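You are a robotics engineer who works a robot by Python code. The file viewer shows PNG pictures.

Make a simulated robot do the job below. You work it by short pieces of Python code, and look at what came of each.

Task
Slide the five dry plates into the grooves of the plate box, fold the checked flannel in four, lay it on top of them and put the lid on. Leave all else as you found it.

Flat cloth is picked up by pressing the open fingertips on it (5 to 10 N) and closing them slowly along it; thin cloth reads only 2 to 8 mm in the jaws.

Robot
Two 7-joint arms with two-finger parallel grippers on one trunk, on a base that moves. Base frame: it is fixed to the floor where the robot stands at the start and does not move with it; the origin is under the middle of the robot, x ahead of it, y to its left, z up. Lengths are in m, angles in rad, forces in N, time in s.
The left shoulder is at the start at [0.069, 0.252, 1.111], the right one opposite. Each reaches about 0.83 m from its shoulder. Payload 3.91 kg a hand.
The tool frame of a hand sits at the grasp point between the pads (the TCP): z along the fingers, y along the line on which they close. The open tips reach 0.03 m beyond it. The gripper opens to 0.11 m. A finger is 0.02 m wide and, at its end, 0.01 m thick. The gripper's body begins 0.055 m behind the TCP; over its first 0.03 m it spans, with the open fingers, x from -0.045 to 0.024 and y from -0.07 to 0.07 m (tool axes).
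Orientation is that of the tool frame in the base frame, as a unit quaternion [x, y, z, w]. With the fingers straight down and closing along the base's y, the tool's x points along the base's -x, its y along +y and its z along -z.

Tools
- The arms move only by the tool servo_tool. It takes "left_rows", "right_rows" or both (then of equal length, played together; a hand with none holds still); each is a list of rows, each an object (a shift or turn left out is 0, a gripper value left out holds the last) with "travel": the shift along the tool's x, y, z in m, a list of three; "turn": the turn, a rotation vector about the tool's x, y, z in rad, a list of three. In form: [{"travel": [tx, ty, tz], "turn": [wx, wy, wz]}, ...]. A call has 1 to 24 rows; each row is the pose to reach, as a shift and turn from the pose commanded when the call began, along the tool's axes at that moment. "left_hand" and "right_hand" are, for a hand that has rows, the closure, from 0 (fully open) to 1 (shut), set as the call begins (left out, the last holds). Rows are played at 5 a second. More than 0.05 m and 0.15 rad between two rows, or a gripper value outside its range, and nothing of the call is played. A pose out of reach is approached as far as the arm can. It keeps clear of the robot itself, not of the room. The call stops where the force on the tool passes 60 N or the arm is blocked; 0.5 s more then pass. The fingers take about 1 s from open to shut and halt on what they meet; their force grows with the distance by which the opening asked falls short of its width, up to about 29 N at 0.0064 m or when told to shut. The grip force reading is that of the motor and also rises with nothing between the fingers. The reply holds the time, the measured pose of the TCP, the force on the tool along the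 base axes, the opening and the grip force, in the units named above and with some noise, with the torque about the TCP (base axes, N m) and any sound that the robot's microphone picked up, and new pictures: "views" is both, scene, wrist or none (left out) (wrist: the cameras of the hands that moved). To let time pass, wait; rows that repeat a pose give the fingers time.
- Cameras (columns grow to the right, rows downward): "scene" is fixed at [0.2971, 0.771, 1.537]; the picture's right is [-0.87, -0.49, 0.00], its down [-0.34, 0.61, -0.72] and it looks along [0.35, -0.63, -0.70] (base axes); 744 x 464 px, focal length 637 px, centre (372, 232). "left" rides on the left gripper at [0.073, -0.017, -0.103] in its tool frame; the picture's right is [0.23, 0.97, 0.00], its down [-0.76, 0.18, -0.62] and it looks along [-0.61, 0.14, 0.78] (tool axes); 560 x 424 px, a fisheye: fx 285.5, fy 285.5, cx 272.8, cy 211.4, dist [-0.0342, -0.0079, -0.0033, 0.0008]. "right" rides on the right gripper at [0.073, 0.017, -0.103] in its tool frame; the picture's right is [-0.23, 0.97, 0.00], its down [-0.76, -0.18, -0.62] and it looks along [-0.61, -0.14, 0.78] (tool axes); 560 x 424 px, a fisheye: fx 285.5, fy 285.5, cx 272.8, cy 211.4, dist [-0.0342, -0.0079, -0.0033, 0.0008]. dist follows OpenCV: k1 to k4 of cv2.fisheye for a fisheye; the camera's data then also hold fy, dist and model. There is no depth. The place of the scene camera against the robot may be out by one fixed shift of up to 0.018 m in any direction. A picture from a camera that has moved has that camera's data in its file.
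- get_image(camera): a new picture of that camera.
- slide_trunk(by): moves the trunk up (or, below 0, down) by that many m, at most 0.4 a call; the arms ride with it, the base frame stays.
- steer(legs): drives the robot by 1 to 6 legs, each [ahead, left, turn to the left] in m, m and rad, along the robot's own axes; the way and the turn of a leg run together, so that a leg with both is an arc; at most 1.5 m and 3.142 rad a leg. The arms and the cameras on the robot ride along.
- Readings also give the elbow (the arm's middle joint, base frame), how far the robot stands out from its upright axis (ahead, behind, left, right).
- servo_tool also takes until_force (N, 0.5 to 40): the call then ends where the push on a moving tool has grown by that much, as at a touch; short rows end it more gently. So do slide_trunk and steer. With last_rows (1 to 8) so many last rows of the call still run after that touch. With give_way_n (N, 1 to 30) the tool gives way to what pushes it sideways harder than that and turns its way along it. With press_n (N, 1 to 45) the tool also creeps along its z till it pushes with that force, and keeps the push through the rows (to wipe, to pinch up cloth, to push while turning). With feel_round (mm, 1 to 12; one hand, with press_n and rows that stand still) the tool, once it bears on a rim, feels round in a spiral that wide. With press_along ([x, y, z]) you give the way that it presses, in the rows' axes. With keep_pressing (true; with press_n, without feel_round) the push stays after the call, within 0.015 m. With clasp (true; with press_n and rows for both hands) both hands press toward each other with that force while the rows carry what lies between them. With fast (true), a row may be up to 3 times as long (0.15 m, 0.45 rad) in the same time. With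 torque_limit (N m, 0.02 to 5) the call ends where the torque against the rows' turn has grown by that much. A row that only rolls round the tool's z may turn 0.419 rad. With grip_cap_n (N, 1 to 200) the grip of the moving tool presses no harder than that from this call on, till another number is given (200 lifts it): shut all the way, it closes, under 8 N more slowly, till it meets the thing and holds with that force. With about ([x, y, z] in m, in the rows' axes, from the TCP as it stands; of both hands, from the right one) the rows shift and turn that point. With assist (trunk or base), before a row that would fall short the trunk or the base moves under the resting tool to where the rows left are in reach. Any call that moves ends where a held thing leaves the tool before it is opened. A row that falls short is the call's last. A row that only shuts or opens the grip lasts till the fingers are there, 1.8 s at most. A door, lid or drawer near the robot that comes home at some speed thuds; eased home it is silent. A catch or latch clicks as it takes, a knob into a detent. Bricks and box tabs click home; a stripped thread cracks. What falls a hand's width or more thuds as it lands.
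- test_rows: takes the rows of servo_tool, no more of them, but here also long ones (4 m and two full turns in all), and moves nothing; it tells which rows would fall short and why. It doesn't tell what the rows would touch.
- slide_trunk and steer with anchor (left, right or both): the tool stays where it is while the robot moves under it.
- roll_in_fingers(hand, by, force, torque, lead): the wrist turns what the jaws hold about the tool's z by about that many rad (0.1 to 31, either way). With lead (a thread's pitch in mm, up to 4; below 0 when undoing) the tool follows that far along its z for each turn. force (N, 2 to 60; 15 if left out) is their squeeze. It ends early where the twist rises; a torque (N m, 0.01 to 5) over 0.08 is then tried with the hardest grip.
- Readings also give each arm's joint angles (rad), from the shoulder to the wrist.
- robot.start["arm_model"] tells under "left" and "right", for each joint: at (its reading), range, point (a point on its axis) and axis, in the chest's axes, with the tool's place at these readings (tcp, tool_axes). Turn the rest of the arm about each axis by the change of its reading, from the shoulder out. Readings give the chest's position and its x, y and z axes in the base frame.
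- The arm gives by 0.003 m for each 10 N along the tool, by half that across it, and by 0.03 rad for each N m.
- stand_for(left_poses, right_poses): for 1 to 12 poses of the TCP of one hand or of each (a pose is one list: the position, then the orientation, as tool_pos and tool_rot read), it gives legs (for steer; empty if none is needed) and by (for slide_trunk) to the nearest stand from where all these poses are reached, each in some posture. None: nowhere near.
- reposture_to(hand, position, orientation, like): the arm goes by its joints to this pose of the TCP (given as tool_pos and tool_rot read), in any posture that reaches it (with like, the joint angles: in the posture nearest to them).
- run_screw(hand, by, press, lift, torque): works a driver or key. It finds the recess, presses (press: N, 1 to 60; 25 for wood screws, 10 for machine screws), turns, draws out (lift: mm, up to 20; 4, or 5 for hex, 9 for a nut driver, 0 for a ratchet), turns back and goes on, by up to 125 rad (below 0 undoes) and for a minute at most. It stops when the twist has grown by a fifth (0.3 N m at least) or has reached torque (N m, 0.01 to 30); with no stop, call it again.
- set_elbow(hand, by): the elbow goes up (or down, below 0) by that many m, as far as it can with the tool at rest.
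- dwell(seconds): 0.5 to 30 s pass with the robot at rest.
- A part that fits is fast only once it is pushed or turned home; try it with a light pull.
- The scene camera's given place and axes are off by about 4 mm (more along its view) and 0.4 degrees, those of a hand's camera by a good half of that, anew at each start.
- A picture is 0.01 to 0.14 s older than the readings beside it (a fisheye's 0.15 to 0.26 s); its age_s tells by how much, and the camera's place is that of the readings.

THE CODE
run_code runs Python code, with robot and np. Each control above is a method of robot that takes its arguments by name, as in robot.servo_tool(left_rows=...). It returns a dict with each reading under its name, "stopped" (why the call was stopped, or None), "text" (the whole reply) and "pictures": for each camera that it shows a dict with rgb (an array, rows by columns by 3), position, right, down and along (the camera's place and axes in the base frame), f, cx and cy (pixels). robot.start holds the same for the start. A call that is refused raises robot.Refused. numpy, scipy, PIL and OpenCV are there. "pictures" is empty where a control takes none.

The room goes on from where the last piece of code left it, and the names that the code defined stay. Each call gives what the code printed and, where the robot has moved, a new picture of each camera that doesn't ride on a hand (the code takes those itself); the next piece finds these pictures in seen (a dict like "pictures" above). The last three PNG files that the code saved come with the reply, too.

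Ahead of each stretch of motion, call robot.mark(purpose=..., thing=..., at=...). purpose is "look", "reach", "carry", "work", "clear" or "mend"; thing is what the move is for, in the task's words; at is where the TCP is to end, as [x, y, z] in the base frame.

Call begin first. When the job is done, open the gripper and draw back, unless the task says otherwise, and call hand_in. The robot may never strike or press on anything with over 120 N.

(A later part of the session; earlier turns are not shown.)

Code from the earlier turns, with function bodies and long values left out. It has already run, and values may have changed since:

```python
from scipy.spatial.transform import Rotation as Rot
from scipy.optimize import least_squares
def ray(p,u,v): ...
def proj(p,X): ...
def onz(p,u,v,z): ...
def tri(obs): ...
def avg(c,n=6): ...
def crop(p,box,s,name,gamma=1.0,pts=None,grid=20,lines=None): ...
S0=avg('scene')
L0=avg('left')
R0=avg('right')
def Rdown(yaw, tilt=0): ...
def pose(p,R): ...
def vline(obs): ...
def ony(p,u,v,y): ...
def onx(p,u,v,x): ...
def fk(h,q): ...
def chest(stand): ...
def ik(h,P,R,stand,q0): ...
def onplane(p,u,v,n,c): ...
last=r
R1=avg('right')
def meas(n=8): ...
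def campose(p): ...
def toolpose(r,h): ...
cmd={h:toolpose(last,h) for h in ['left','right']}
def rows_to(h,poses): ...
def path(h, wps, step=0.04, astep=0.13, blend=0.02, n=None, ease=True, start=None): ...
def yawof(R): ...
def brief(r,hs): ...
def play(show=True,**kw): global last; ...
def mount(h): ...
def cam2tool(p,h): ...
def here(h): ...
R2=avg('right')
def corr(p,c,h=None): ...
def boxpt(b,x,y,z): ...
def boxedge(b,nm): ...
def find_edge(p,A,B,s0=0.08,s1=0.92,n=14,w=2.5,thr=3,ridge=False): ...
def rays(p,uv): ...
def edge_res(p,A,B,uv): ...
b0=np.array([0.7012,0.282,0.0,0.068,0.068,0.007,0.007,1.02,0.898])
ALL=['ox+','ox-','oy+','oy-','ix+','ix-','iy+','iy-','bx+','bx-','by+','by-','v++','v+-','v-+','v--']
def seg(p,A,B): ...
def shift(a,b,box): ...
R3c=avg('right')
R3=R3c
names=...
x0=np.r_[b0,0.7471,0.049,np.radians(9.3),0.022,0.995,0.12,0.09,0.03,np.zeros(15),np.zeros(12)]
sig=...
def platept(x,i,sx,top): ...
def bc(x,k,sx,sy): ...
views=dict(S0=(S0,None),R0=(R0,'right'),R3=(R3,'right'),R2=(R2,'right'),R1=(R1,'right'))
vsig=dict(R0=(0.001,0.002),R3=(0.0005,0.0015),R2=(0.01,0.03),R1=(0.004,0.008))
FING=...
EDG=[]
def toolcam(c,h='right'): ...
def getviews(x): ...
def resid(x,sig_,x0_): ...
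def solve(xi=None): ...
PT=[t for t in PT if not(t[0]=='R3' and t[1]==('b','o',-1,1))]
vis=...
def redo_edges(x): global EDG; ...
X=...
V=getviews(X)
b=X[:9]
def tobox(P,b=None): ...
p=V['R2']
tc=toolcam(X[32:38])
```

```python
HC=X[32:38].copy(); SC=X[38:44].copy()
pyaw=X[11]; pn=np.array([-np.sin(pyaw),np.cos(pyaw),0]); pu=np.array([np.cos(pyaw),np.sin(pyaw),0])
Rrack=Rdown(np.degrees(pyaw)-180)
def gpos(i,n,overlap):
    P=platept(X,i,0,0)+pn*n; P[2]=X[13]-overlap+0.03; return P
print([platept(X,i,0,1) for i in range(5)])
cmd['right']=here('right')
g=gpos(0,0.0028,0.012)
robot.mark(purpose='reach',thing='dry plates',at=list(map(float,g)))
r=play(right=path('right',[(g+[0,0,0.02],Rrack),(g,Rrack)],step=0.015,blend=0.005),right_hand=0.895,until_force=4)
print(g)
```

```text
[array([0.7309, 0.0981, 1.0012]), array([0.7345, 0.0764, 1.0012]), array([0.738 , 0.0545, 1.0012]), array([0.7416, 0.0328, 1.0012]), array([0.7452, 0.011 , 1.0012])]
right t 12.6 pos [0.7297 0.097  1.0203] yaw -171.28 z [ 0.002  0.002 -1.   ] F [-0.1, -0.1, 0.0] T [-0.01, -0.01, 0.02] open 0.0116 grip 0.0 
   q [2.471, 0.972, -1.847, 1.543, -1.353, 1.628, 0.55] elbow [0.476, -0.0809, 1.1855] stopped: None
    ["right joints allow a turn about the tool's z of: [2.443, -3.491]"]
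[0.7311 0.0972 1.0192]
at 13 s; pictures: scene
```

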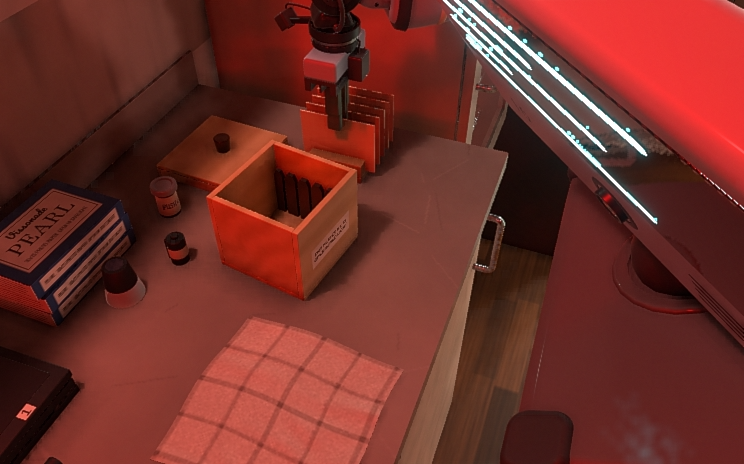

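```python
def look(h='right',n=5,dw=True):
    if dw: robot.dwell(seconds=0.5)
    p=avg(h,n); t,R=cam2tool(p,h); print('tool',t,'yaw %.2f'%yawof(R),R.apply([0,0,1])); return p
R4=look(); p=corr(R4,HC,'right')
crop(p,(190,20,420,300),4,'a.png',0.7,lines=[seg(p,platept(X,i,1,1),platept(X,i,-1,1)) for i in range(5)]+[seg(p,platept(X,i,1,1),platept(X,i,1,0)) for i in range(5)])
S4=avg('scene'); crop(S4,(280,70,420,200),7,'b.png',0.7)
```

```text
tool [0.7301 0.0971 1.021 ] yaw -171.20 [ 0.0014  0.0026 -1.    ]
at 13 s; pictures: scene, a.png, b.png
```

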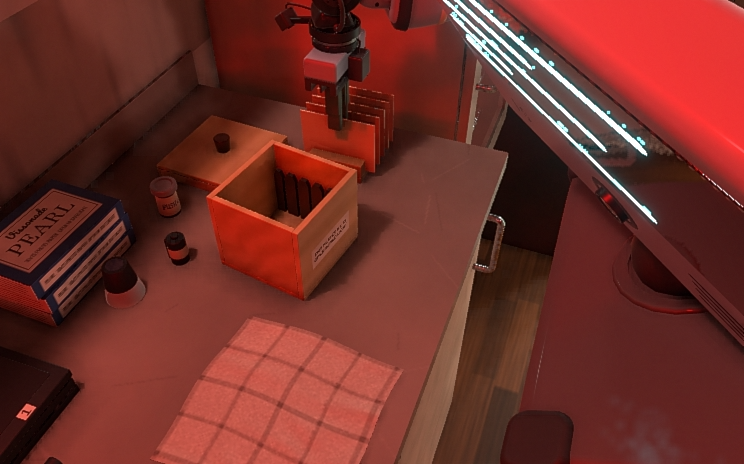

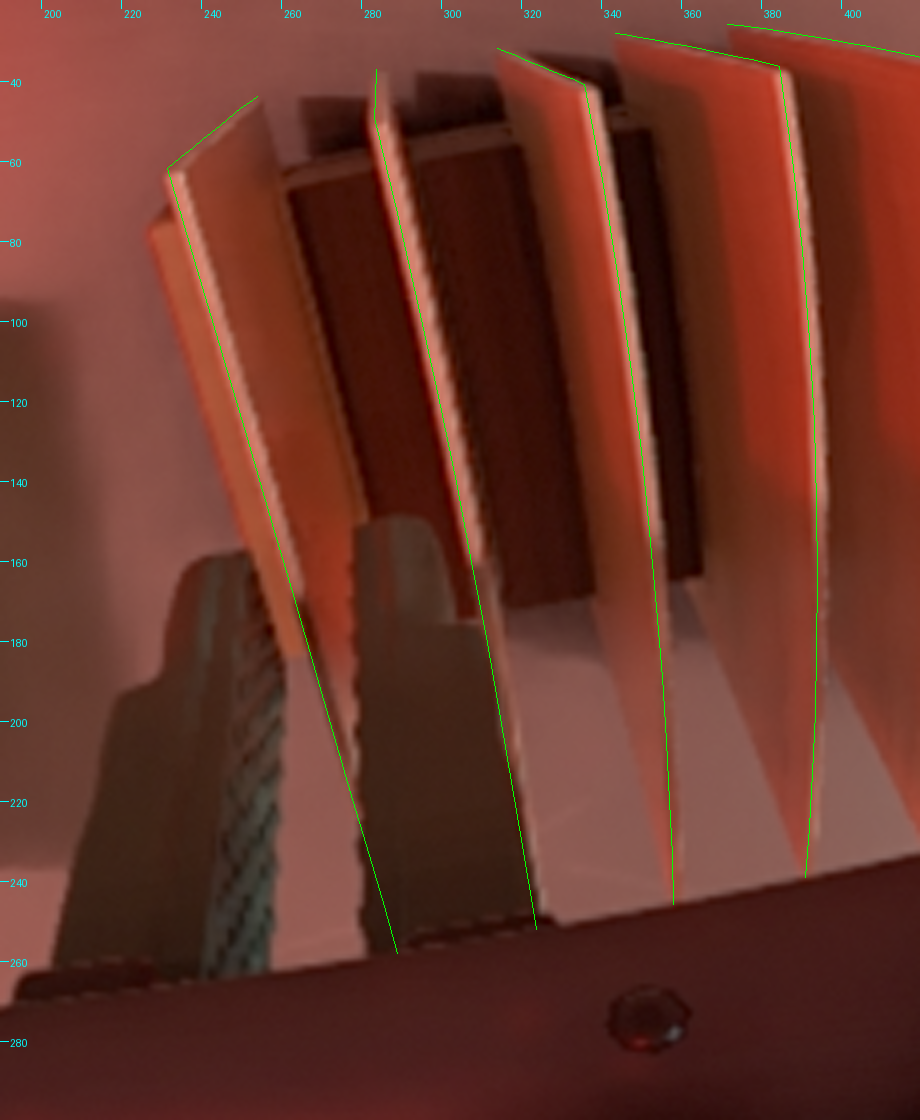

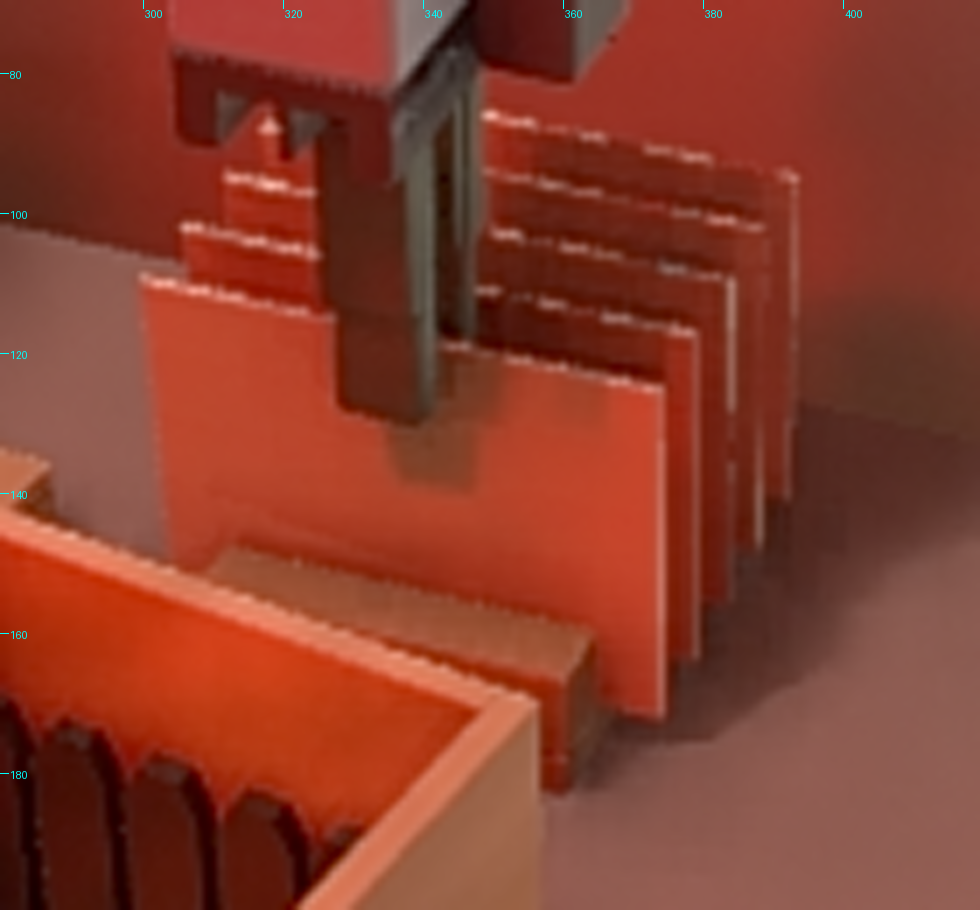

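```python
g=gpos(0,0.0003,0.012)
robot.mark(purpose='reach',thing='dry plates',at=list(map(float,g)))
r=play(right=[(g,Rrack)]*3,right_hand=1.0)
R5=look(); p=corr(R5,HC,'right')
crop(p,(190,20,420,300),4,'a.png',0.7,lines=[seg(p,platept(X,i,1,1),platept(X,i,-1,1)) for i in range(5)]+[seg(p,platept(X,i,1,1),platept(X,i,1,0)) for i in range(5)])
```

```text
right t 13.8 pos [0.7303 0.0938 1.019 ] yaw -171.28 z [ 0.002  0.002 -1.   ] F [-0.5, 0.6, 0.2] T [0.02, -0.05, 0.01] open 0.001 grip 28.9 
   q [2.471, 0.977, -1.847, 1.538, -1.354, 1.63, 0.541] elbow [0.4745, -0.0799, 1.184] stopped: None
    ["right joints allow a turn about the tool's z of: [2.443, -3.491]"]
tool [0.7313 0.0942 1.0219] yaw -171.24 [ 0.0018  0.0019 -1.    ]
at 14 s; pictures: scene, a.png
```

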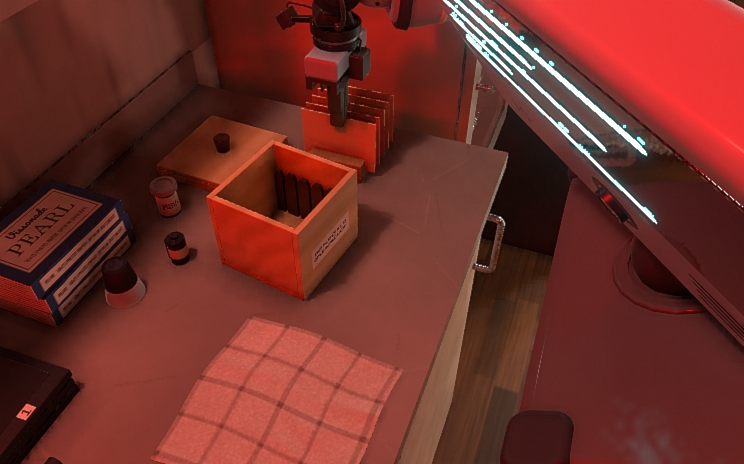

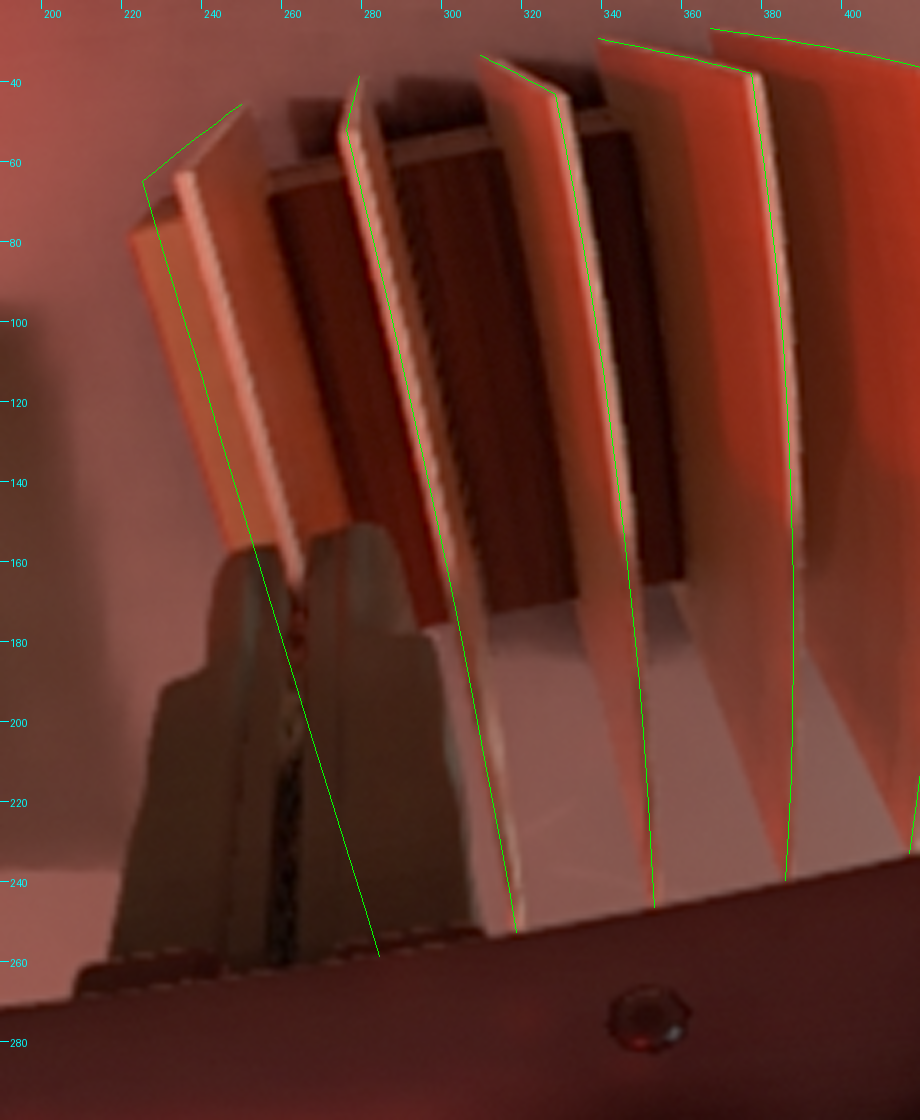

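```python
Rbox=Rdown(np.degrees(X[2])-90)
def gro(k,z): return boxpt(X[:9],(k-2)*0.0221,0,z)
tgt=gro(2,1.138)
robot.mark(purpose='carry',thing='dry plates',at=list(map(float,gro(2,1.016))))
g=cmd['right'][0]
pp=path('right',[(g+[0,0,0.065],Rrack),(g+pn*0.012+[0,0,0.125],Rrack),(tgt+[0,-0.01,0.008],Rbox),(tgt,Rbox)],step=0.03,blend=0.012); print(len(pp))
r=play(right=pp)
R6=look(); p=corr(R6,HC,'right'); S6=avg('scene')
crop(p,(150,20,400,230),5,'a.png',0.7,lines=[seg(p,*boxedge(X[:9],e)) for e in ALL[:8]])
crop(S6,(190,40,380,240),6,'b.png',0.7)
```

```text
17
right t 18.1 pos [0.6979 0.2805 1.1386] yaw -90.16 z [-0.006  0.003 -1.   ] F [0.1, -0.4, -1.0] T [-0.01, -0.01, -0.03] open 0.001 grip 29.2 
   q [2.541, 0.56, -1.618, 1.417, -1.199, 1.824, -0.513] elbow [0.5269, 0.0391, 1.2412] stopped: None
    ["right joints allow a turn about the tool's z of: [3.665, -2.443]"]
tool [0.6988 0.2809 1.1394] yaw -90.42 [-0.0067  0.0049 -1.    ]
at 19 s; pictures: scene, a.png, b.png
```

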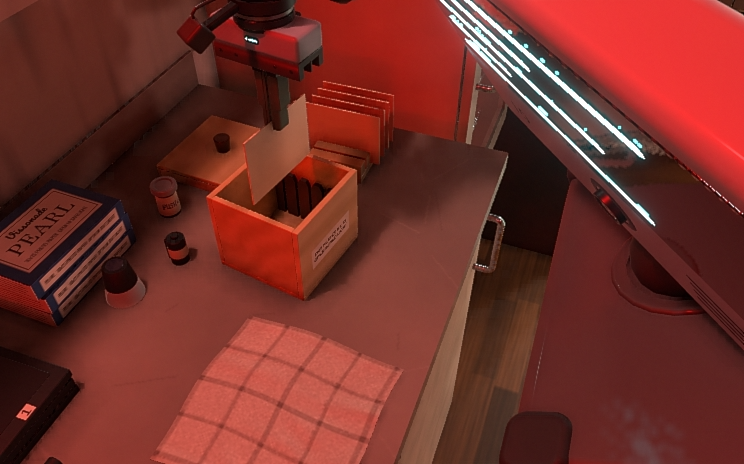

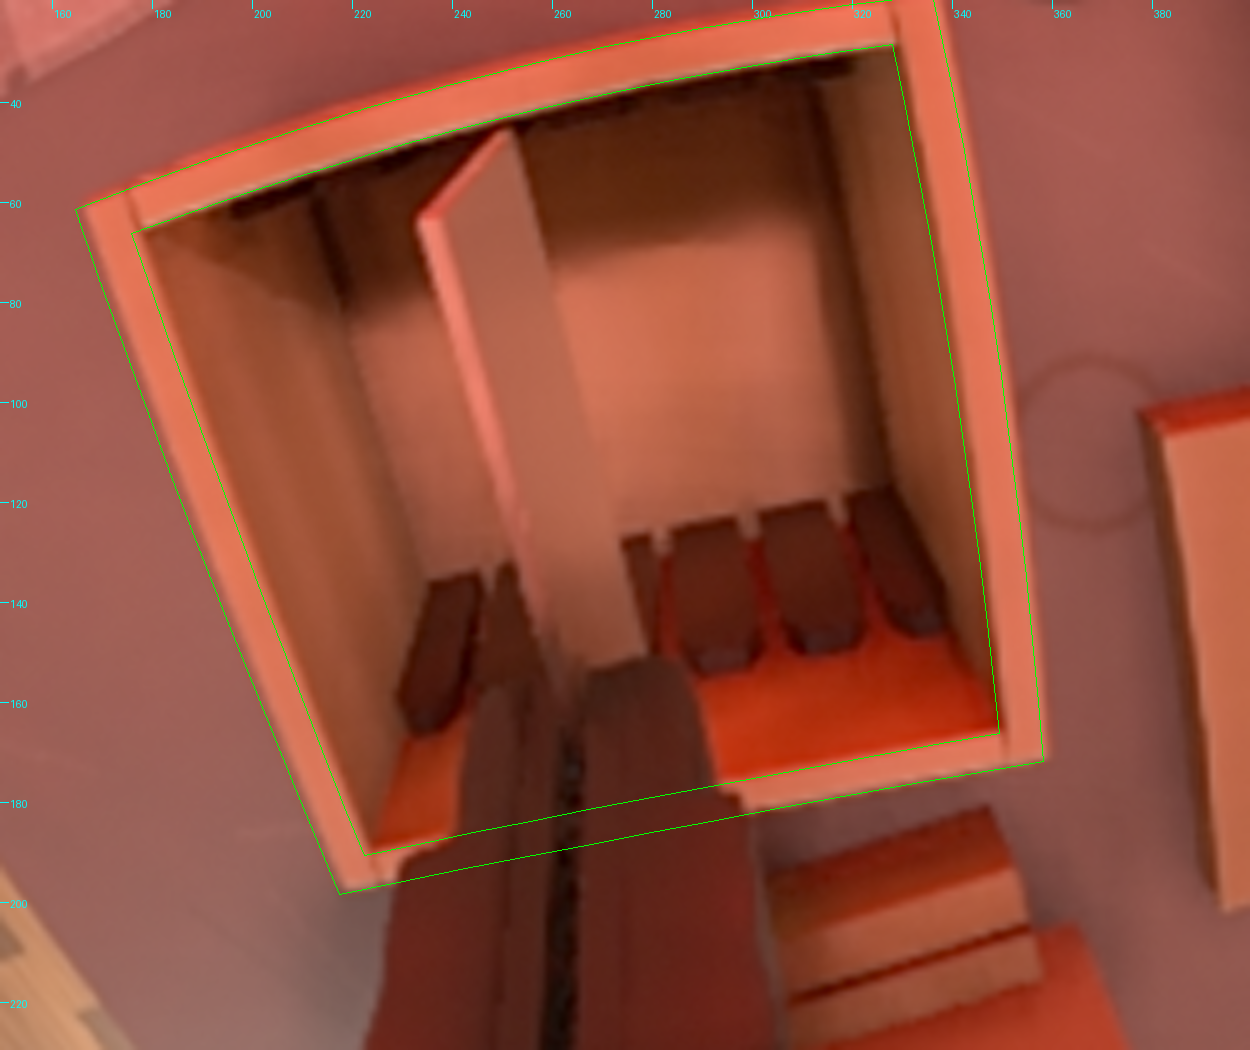

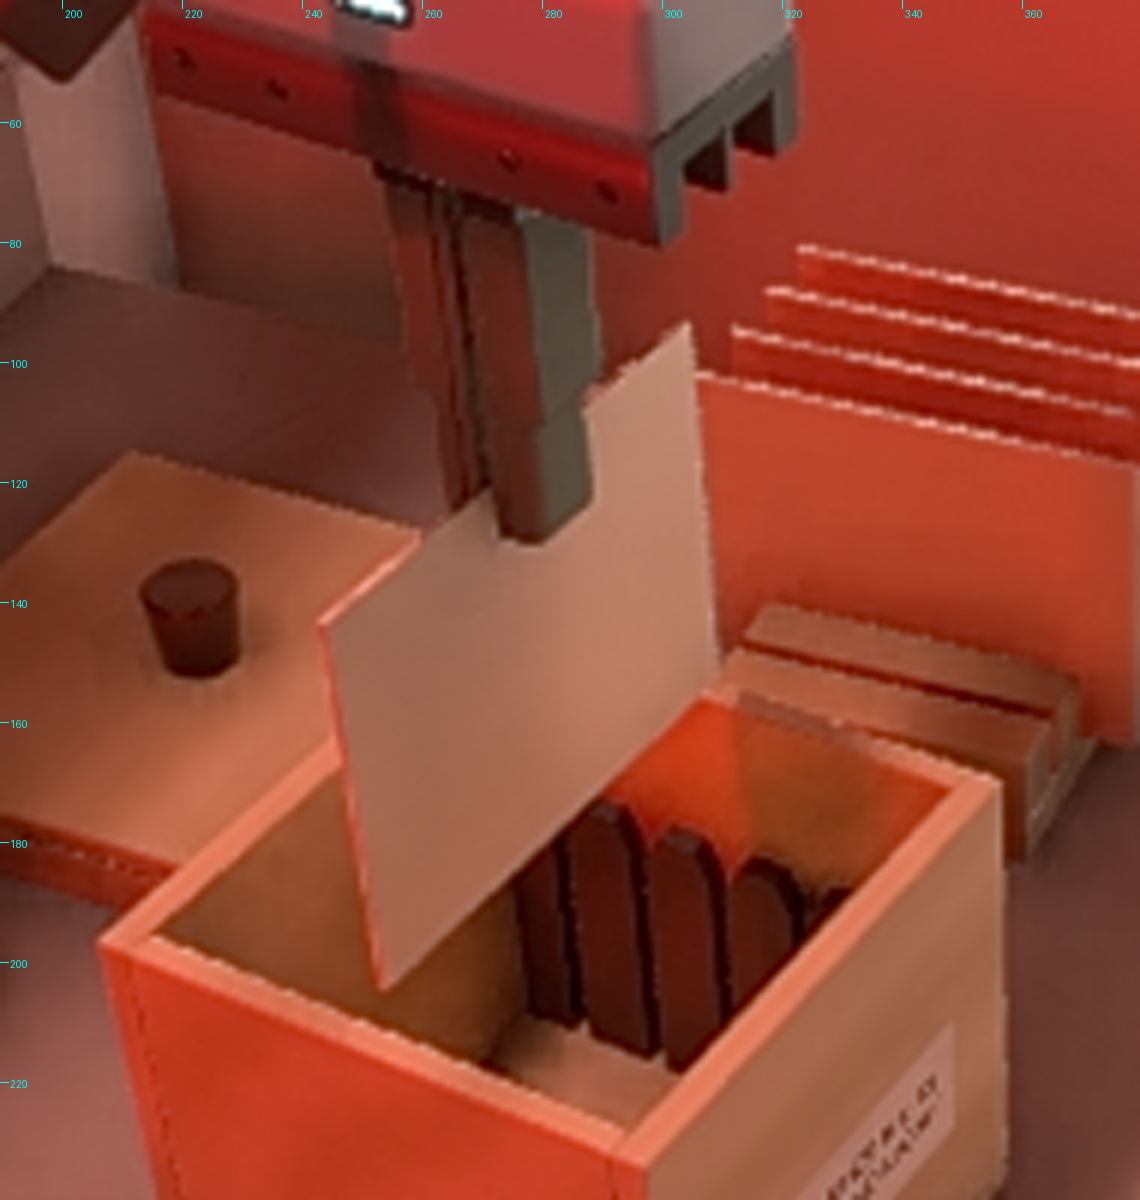

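```python
B=X[:9].copy(); TH=0.0018
def fit_cam_to_box(p0,edges=('ox+','ox-','oy+','ix+','ix-','iy+','iy-','oy-'),B_=None,rng={}):
    B_=B if B_ is None else B_
    c=np.zeros(6); s=np.array([0.002]*3+[0.004]*3)
    for w in (3,2,1.5):
        p=corr(p0,HC+c,'right'); E=[(e,find_edge(p,*boxedge(B_,e),w=w,n=12,s0=rng.get(e,(.08,.92))[0],s1=rng.get(e,(.08,.92))[1])) for e in edges]
        f=lambda c: np.concatenate([c/s]+[edge_res(corr(p0,HC+c,'right'),*boxedge(B_,e),uv)/0.5 for e,uv in E if len(uv)])
        sol=least_squares(f,c,loss='cauchy',x_scale=s); c=sol.x
    return c,np.median(np.abs(sol.fun[6:]))*0.5
def plcorner(T,sx,sy,sz): return T[0]+T[1].apply([sx*0.06,sy*TH/2,sz*0.09])
PE_h=[((1,-1,0),(0.3,-1,0)),((1,-1,0),(1,-1,1)),((1,1,1),(-0.3,1,1))]
PE_s=[((1,1,0),(1,1,1)),((1,1,0),(0.45,1,0)),((-0.65,1,0),(-1,1,0)),((-1,-1,0),(-1,-1,1)),((1,-1,1),(-1,-1,1))]
def fit_plate(ph,ps,T0,d0=np.zeros(6),ws=(3,2,1.5)):
    d=d0.copy(); s=np.array([0.003,0.001,0.003,0.02,0.02,0.02])
    mk=lambda d:(T0[0]+T0[1].apply(d[:3]),T0[1]*Rot.from_rotvec(d[3:]))
    for w in ws:
        T=mk(d); E=[(p,e,find_edge(p,plcorner(T,*e[0]),plcorner(T,*e[1]),w=w,n=10)) for p,PE in((ph,PE_h),(ps,PE_s)) if p is not None for e in PE]
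        f=lambda d: np.concatenate([d/s]+[edge_res(p,plcorner(mk(d),*e[0]),plcorner(mk(d),*e[1]),uv)/0.5 for p,e,uv in E if len(uv)])
        sol=least_squares(f,d,loss='cauchy',x_scale=s); d=sol.x
    print('  edges',[(len(uv),round(float(np.median(edge_res(p,plcorner(mk(d),*e[0]),plcorner(mk(d),*e[1]),uv))),2) if len(uv) else None) for p,e,uv in E])
    return mk(d),d
def measure_plate(Rp,Sp,top=0.0195,d0=np.zeros(6),draw=True):
    c,e=fit_cam_to_box(Rp,rng={'iy-':(0.65,0.95),'oy-':(0.65,0.95)}); ph=corr(Rp,HC+c,'right'); ps=corr(Sp,SC)
    t,R=cam2tool(Rp,'right'); c0=corr(Rp,HC,'right')
    dR=Rot.from_matrix(campose(ph)[1]@campose(c0)[1].T); t2=ph['position']+dR.apply(t-c0['position']); R2_=dR*R
    T,d=fit_plate(ph,ps,(t2+R2_.apply([0,0,top]),R2_),d0)
    print('  cam corr',c,'res %.2f'%e,'tool(vision)',t2,'yaw %.2f'%yawof(R2_),R2_.apply([0,0,1]),'\n  plate in hand',d)
    for nm,k in [('top+',(1,0,0)),('top-',(-1,0,0)),('bot+',(1,0,1)),('bot-',(-1,0,1))]: print('  ',nm,tobox(plcorner(T,*k),B))
    if draw:
        crop(ph,(130,10,400,230),4,'a.png',0.7,lines=[seg(ph,*boxedge(B,e)) for e in ALL[:8]]+[seg(ph,plcorner(T,*e[0]),plcorner(T,*e[1])) for e in PE_h])
        crop(ps,(190,60,380,260),5,'b.png',0.7,lines=[seg(ps,*boxedge(B,e)) for e in ALL[:8]]+[seg(ps,plcorner(T,*e[0]),plcorner(T,*e[1])) for e in PE_s])
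    return T,(t2,R2_),d
T,tool,d=measure_plate(R6,S6)
```

```text
edges [(10, -0.05), (10, 0.02), (10, 0.19), (9, 0.06), (9, 0.74), (10, 0.09), (10, -0.01), (10, -0.49)]
  cam corr [ 0.0001 -0.0013 -0.0005 -0.0004 -0.0012 -0.0002] res 0.11 tool(vision) [0.6976 0.281  1.1399] yaw -90.41 [-0.0063  0.0037 -1.    ] 
  plate in hand [ 0.      0.      0.0016 -0.0022  0.0013 -0.0012]
   top+ [0.0007 0.0597 1.1192]
   top- [ 0.0001 -0.0603  1.1186]
   bot+ [0.0004 0.0601 1.0292]
   bot- [-0.0003 -0.0599  1.0286]
at 19 s; pictures: a.png, b.png
```

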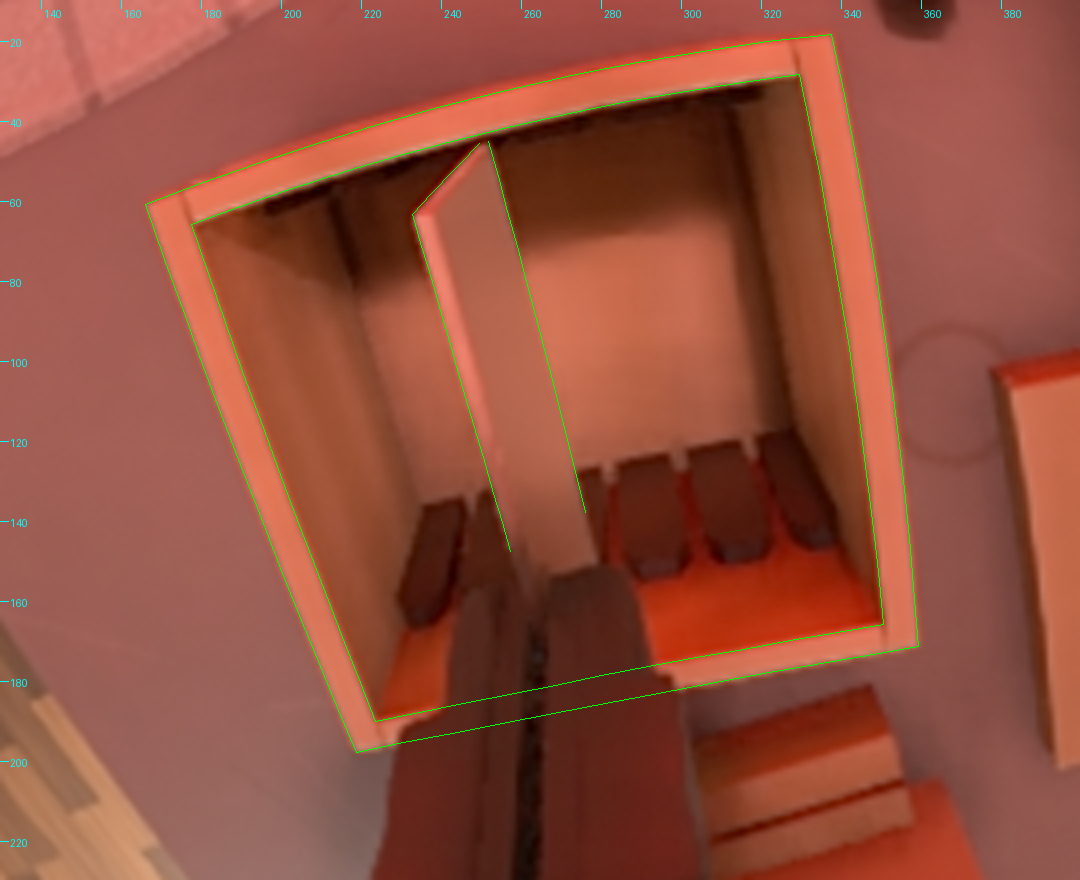

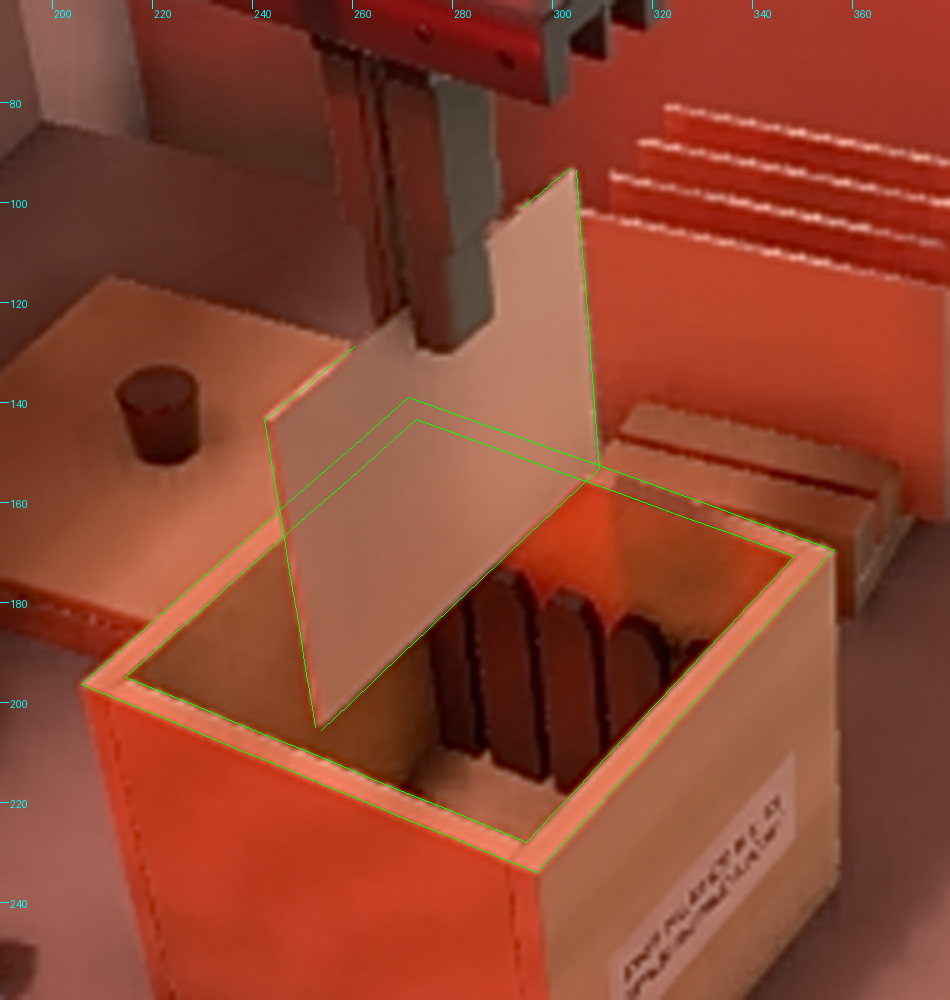

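```python
def gro(k,z): return boxpt(B,(k-2)*0.0221,0,z)
def slide(k,T,tool,zend,dx=0.0):
    cmd['right']=tool
    Rrel=T[1].inv()*tool[1]; prel=T[1].inv().apply(tool[0]-T[0])
    def tp(zb): return (gro(k,zb+0.09)+np.array([dx,0,0])+Rbox.apply(prel),Rbox*Rrel)
    z0=T[0][2]-0.09
    zs=[z0-0.001,z0-0.003]+list(np.linspace(z0-0.003,1.017,4)[1:])+list(np.linspace(1.017,zend+0.011,11)[1:])+[zend+x for x in (0.008,0.006,0.0045,0.003,0.0015,0)]
    r=play(right=[tp(z) for z in zs],until_force=3)
    t,R=toolpose(r,'right'); print('plate bottom about',t[2]-Rbox.apply(prel)[2]-0.09); return r
robot.mark(purpose='work',thing='dry plates',at=list(map(float,gro(2,1.018))))
r=slide(2,T,tool,0.904)
R7=look(); p=corr(R7,HC,'right')
crop(p,(60,0,480,320),3,'a.png',0.6,lines=[seg(p,*boxedge(B,e)) for e in ALL[:8]])
```

```text
right t 25.5 pos [0.6987 0.2812 1.0164] yaw -89.84 z [-0.001 -0.001 -1.   ] F [-1.0, 0.7, 0.6] T [0.08, -0.01, -0.04] open 0.001 grip 29.0 
   q [2.367, 0.637, -1.698, 1.613, -1.335, 1.611, -0.45] elbow [0.5368, 0.019, 1.1851] stopped: stopped in row 21 (right hand): the force on the tool changed by as much as was asked; the commanded pose now lies on the row's line, as far along as the tool got
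    ["right joints allow a turn about the tool's z of: [3.491, -2.443]", "stopped in row 21 (right hand): the force on the tool changed by as much as was asked; the commanded pose now lies on the row's line, as far along as the tool got"]
plate bottom about 0.9053337006969454
tool [0.6992 0.2792 1.0181] yaw -89.90 [-0.002  -0.0032 -1.    ]
at 26 s; pictures: scene, a.png
```

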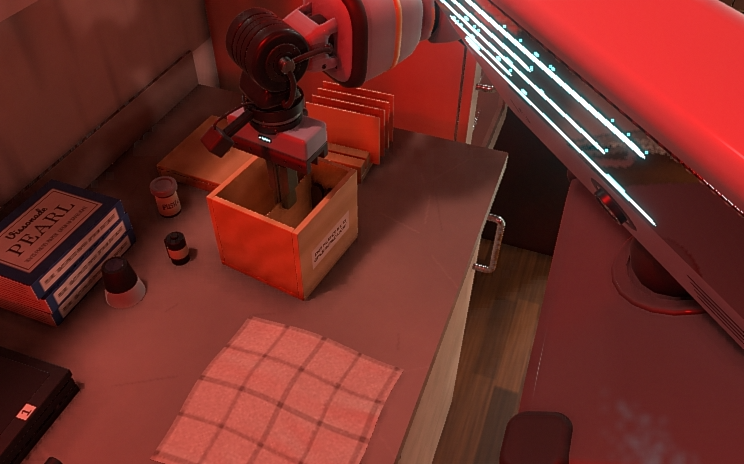

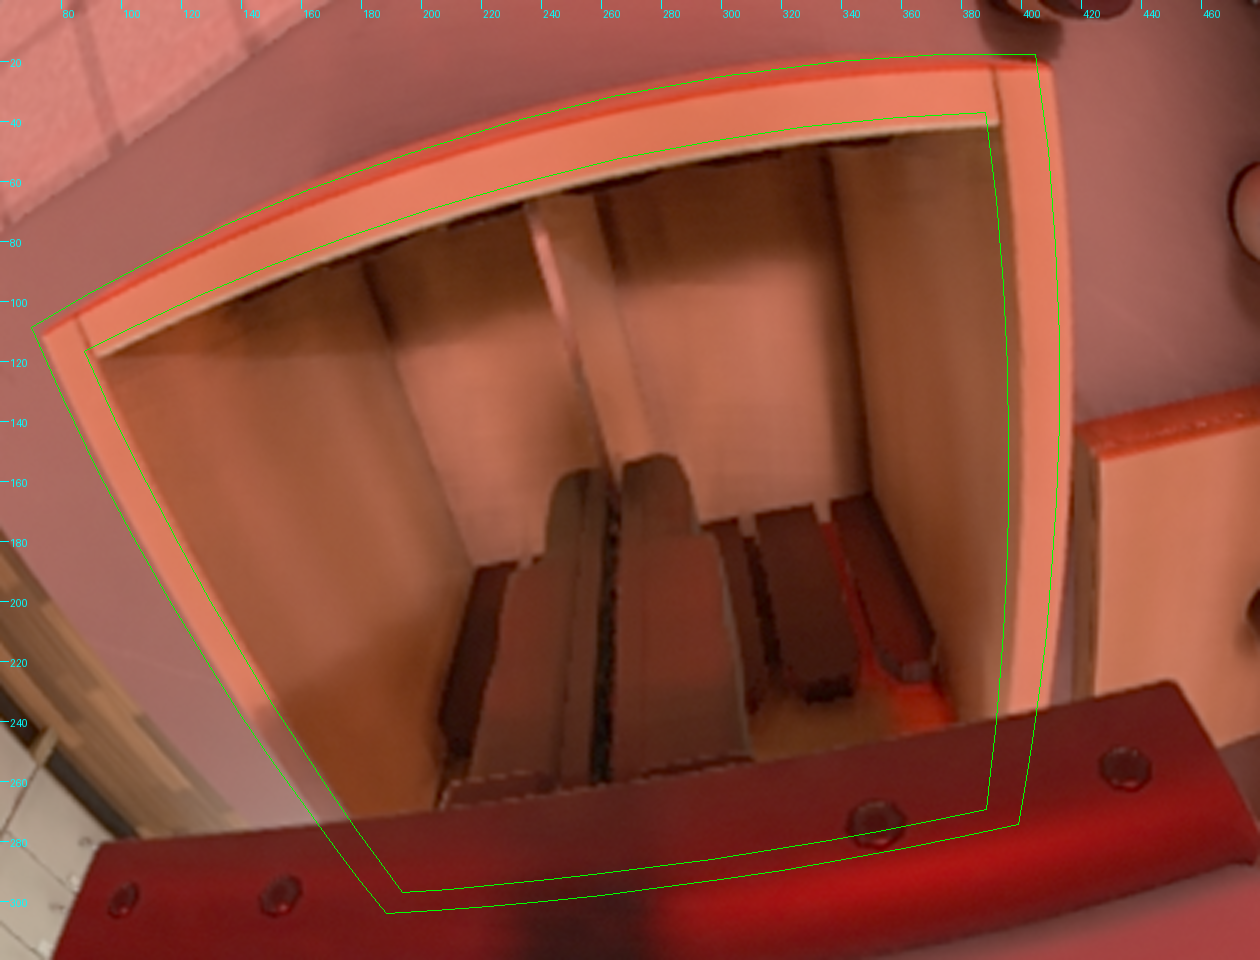

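```python
def est(r,h='right'):
    a=toolpose(r,h); b=here(h); return ((a[0]+b[0])/2,Rot.concatenate([a[1],b[1]]).mean())
def release_and_next(i,op=0.895):
    c=cmd['right']; robot.mark(purpose='clear',thing='dry plates',at=list(map(float,c[0]+[0,0,0.045])))
    play(right=[c],right_hand=op,show=False); print('open',last['right_opening'],last['right_force'])
    g=gpos(i,0.0025,0.012); up=c[0].copy(); up[2]=1.066
    robot.mark(purpose='reach',thing='dry plates',at=list(map(float,g)))
    pp=path('right',[(up,c[1]),(np.r_[g[:2],1.066],Rrack),(np.r_[g[:2],1.043],Rrack)],step=0.035,blend=0.012); print(len(pp))
    return play(right=pp,right_hand=0.895)
cmd['right']=(np.r_[gro(2,0)[:2],1.0173],Rbox)
r=release_and_next(1)
R8=look(); p=corr(R8,HC,'right'); S8=avg('scene'); ps=corr(S8,SC)
crop(p,(190,20,420,300),4,'a.png',0.7,lines=[seg(p,platept(X,i,1,1),platept(X,i,-1,1)) for i in range(1,5)]+[seg(p,platept(X,i,1,1),platept(X,i,1,0)) for i in range(1,5)])
crop(ps,(190,60,420,310),4,'b.png',0.6,lines=[seg(ps,*boxedge(B,e)) for e in ALL[:4]])
```

```text
open 0.012 [-0.9, -0.4, -0.7]
14
right t 29.9 pos [0.7356 0.0753 1.0411] yaw -171.05 z [ 0.002  0.    -1.   ] F [0.0, -0.3, 0.0] T [-0.01, 0.03, -0.01] open 0.012 grip 0.1 
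   q [2.471, 0.984, -1.799, 1.478, -1.367, 1.696, 0.48] elbow [0.474, -0.0824, 1.1863] stopped: None
    ["right joints allow a turn about the tool's z of: [2.443, -3.491]"]
tool [0.737  0.0747 1.0435] yaw -170.85 [ 0.0024 -0.0025 -1.    ]
at 30 s; pictures: scene, a.png, b.png
```

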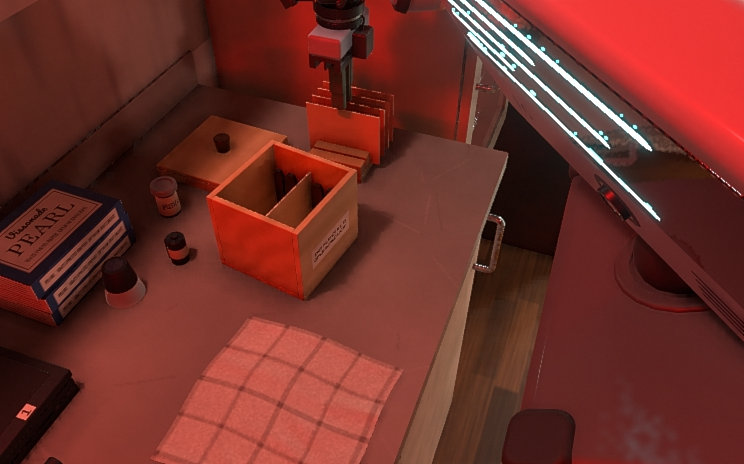

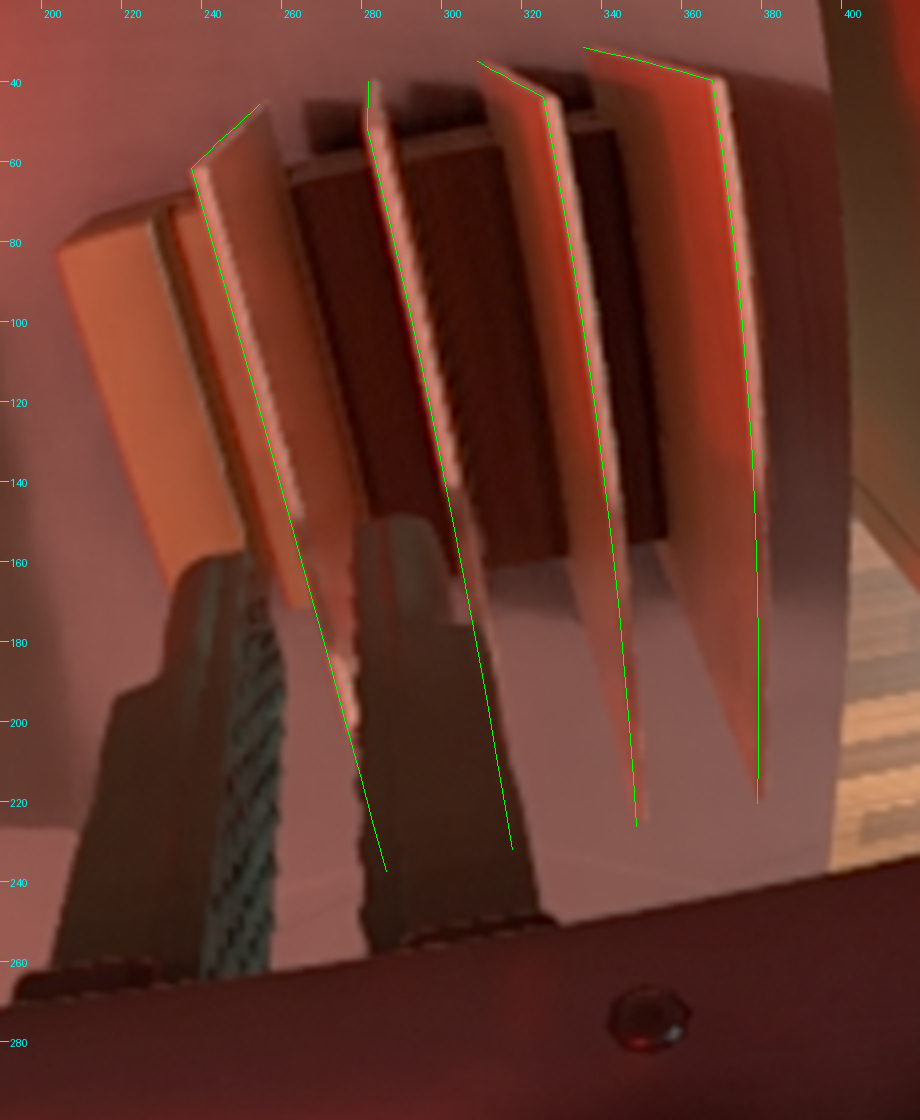

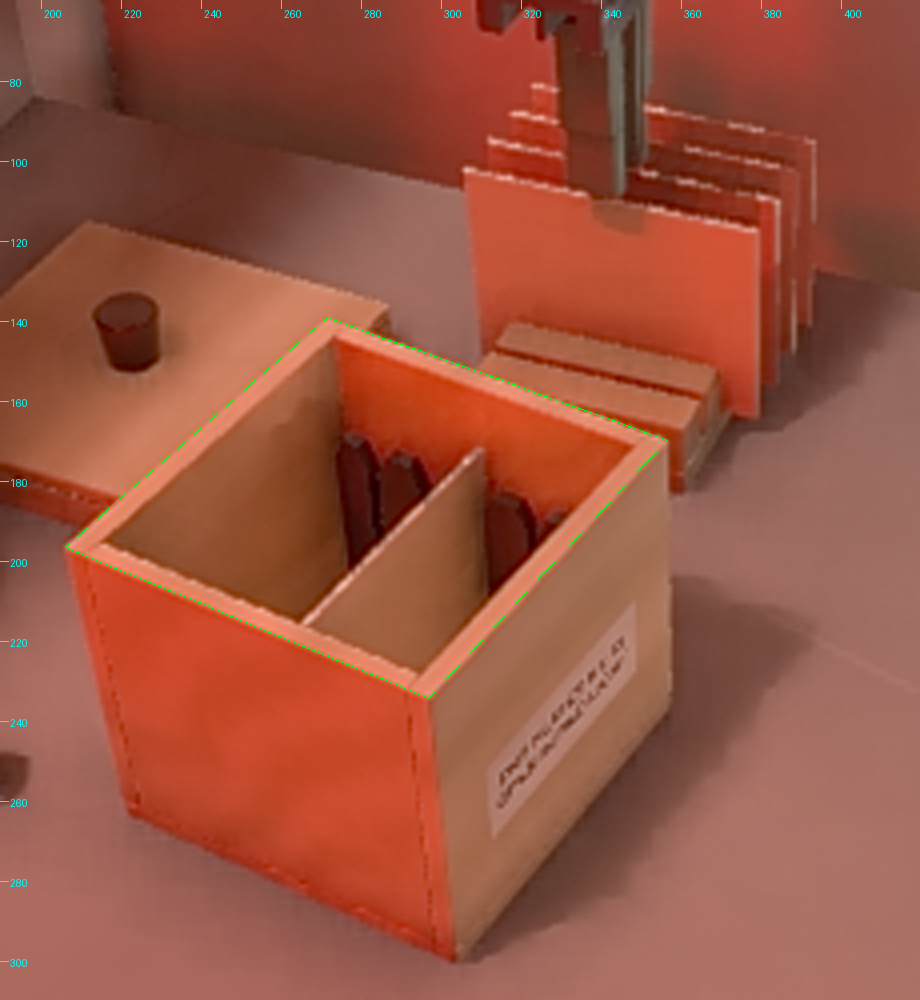

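```python
def grip_and_carry(i,k,overlap=0.0115):
    cmd['right']=est(last)
    g=gpos(i,0.0022,overlap)
    robot.mark(purpose='reach',thing='dry plates',at=list(map(float,g)))
    r=play(right=path('right',[(g,Rrack)],n=4),until_force=4,show=False)
    if r['stopped']: brief(r,['right']); return None
    g=gpos(i,0.0002,overlap)
    r=play(right=[(g,Rrack)]*2,right_hand=1.0)
    if r['right_grip_force']<20 or r['right_opening']<0.0005: print('check grip'); return None
    tgt=gro(k,1.139)
    robot.mark(purpose='carry',thing='dry plates',at=list(map(float,tgt)))
    pp=path('right',[(g+[0,0,0.06],Rrack),(g+pn*0.02+[0,0,0.125],Rrack),(tgt+[0,-0.01,0.008],Rbox),(tgt,Rbox)],step=0.03,blend=0.012)
    r=play(right=pp)
    Rp=look(); Sp=avg('scene')
    return Rp,Sp
o=grip_and_carry(1,3)
if o: T,tool,d=measure_plate(*o,top=0.0205)
```

```text
right t 32.2 pos [0.7341 0.0724 1.0197] yaw -170.94 z [ 0.002  0.    -1.   ] F [0.8, -0.3, 0.8] T [0.01, -0.01, -0.01] open 0.0008 grip 28.7 
   q [2.435, 1.009, -1.805, 1.511, -1.388, 1.656, 0.485] elbow [0.4704, -0.0886, 1.1777] stopped: None
    ["right joints allow a turn about the tool's z of: [2.443, -3.491]"]
right t 36.0 pos [0.719  0.2815 1.1396] yaw -90.00 z [-0.004  0.001 -1.   ] F [-0.1, -0.1, -2.0] T [-0.02, 0.02, 0.01] open 0.001 grip 29.2 
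   q [2.506, 0.518, -1.583, 1.314, -1.25, 1.855, -0.576] elbow [0.5368, 0.0542, 1.2347] stopped: None
    ["right joints allow a turn about the tool's z of: [3.84, -2.443]"]
tool [0.7193 0.2811 1.1417] yaw -89.99 [-0.0044  0.0031 -1.    ]
  edges [(10, 0.07), (9, -0.05), (10, -0.04), (10, -0.2), (10, -0.1), (10, 0.29), (10, 0.07), (10, 0.02)]
  cam corr [ 0.0006 -0.0012  0.0014 -0.0034 -0.0014  0.003 ] res 0.11 tool(vision) [0.7181 0.2817 1.1404] yaw -90.17 [-0.001   0.0017 -1.    ] 
  plate in hand [ 0.0006  0.0002 -0.0008 -0.0005  0.0066  0.0001]
   top+ [0.0214 0.0609 1.1211]
   top- [ 0.0211 -0.0591  1.1201]
   bot+ [0.0213 0.0617 1.0311]
   bot- [ 0.021  -0.0583  1.0302]
at 37 s; pictures: scene, a.png, b.png
```

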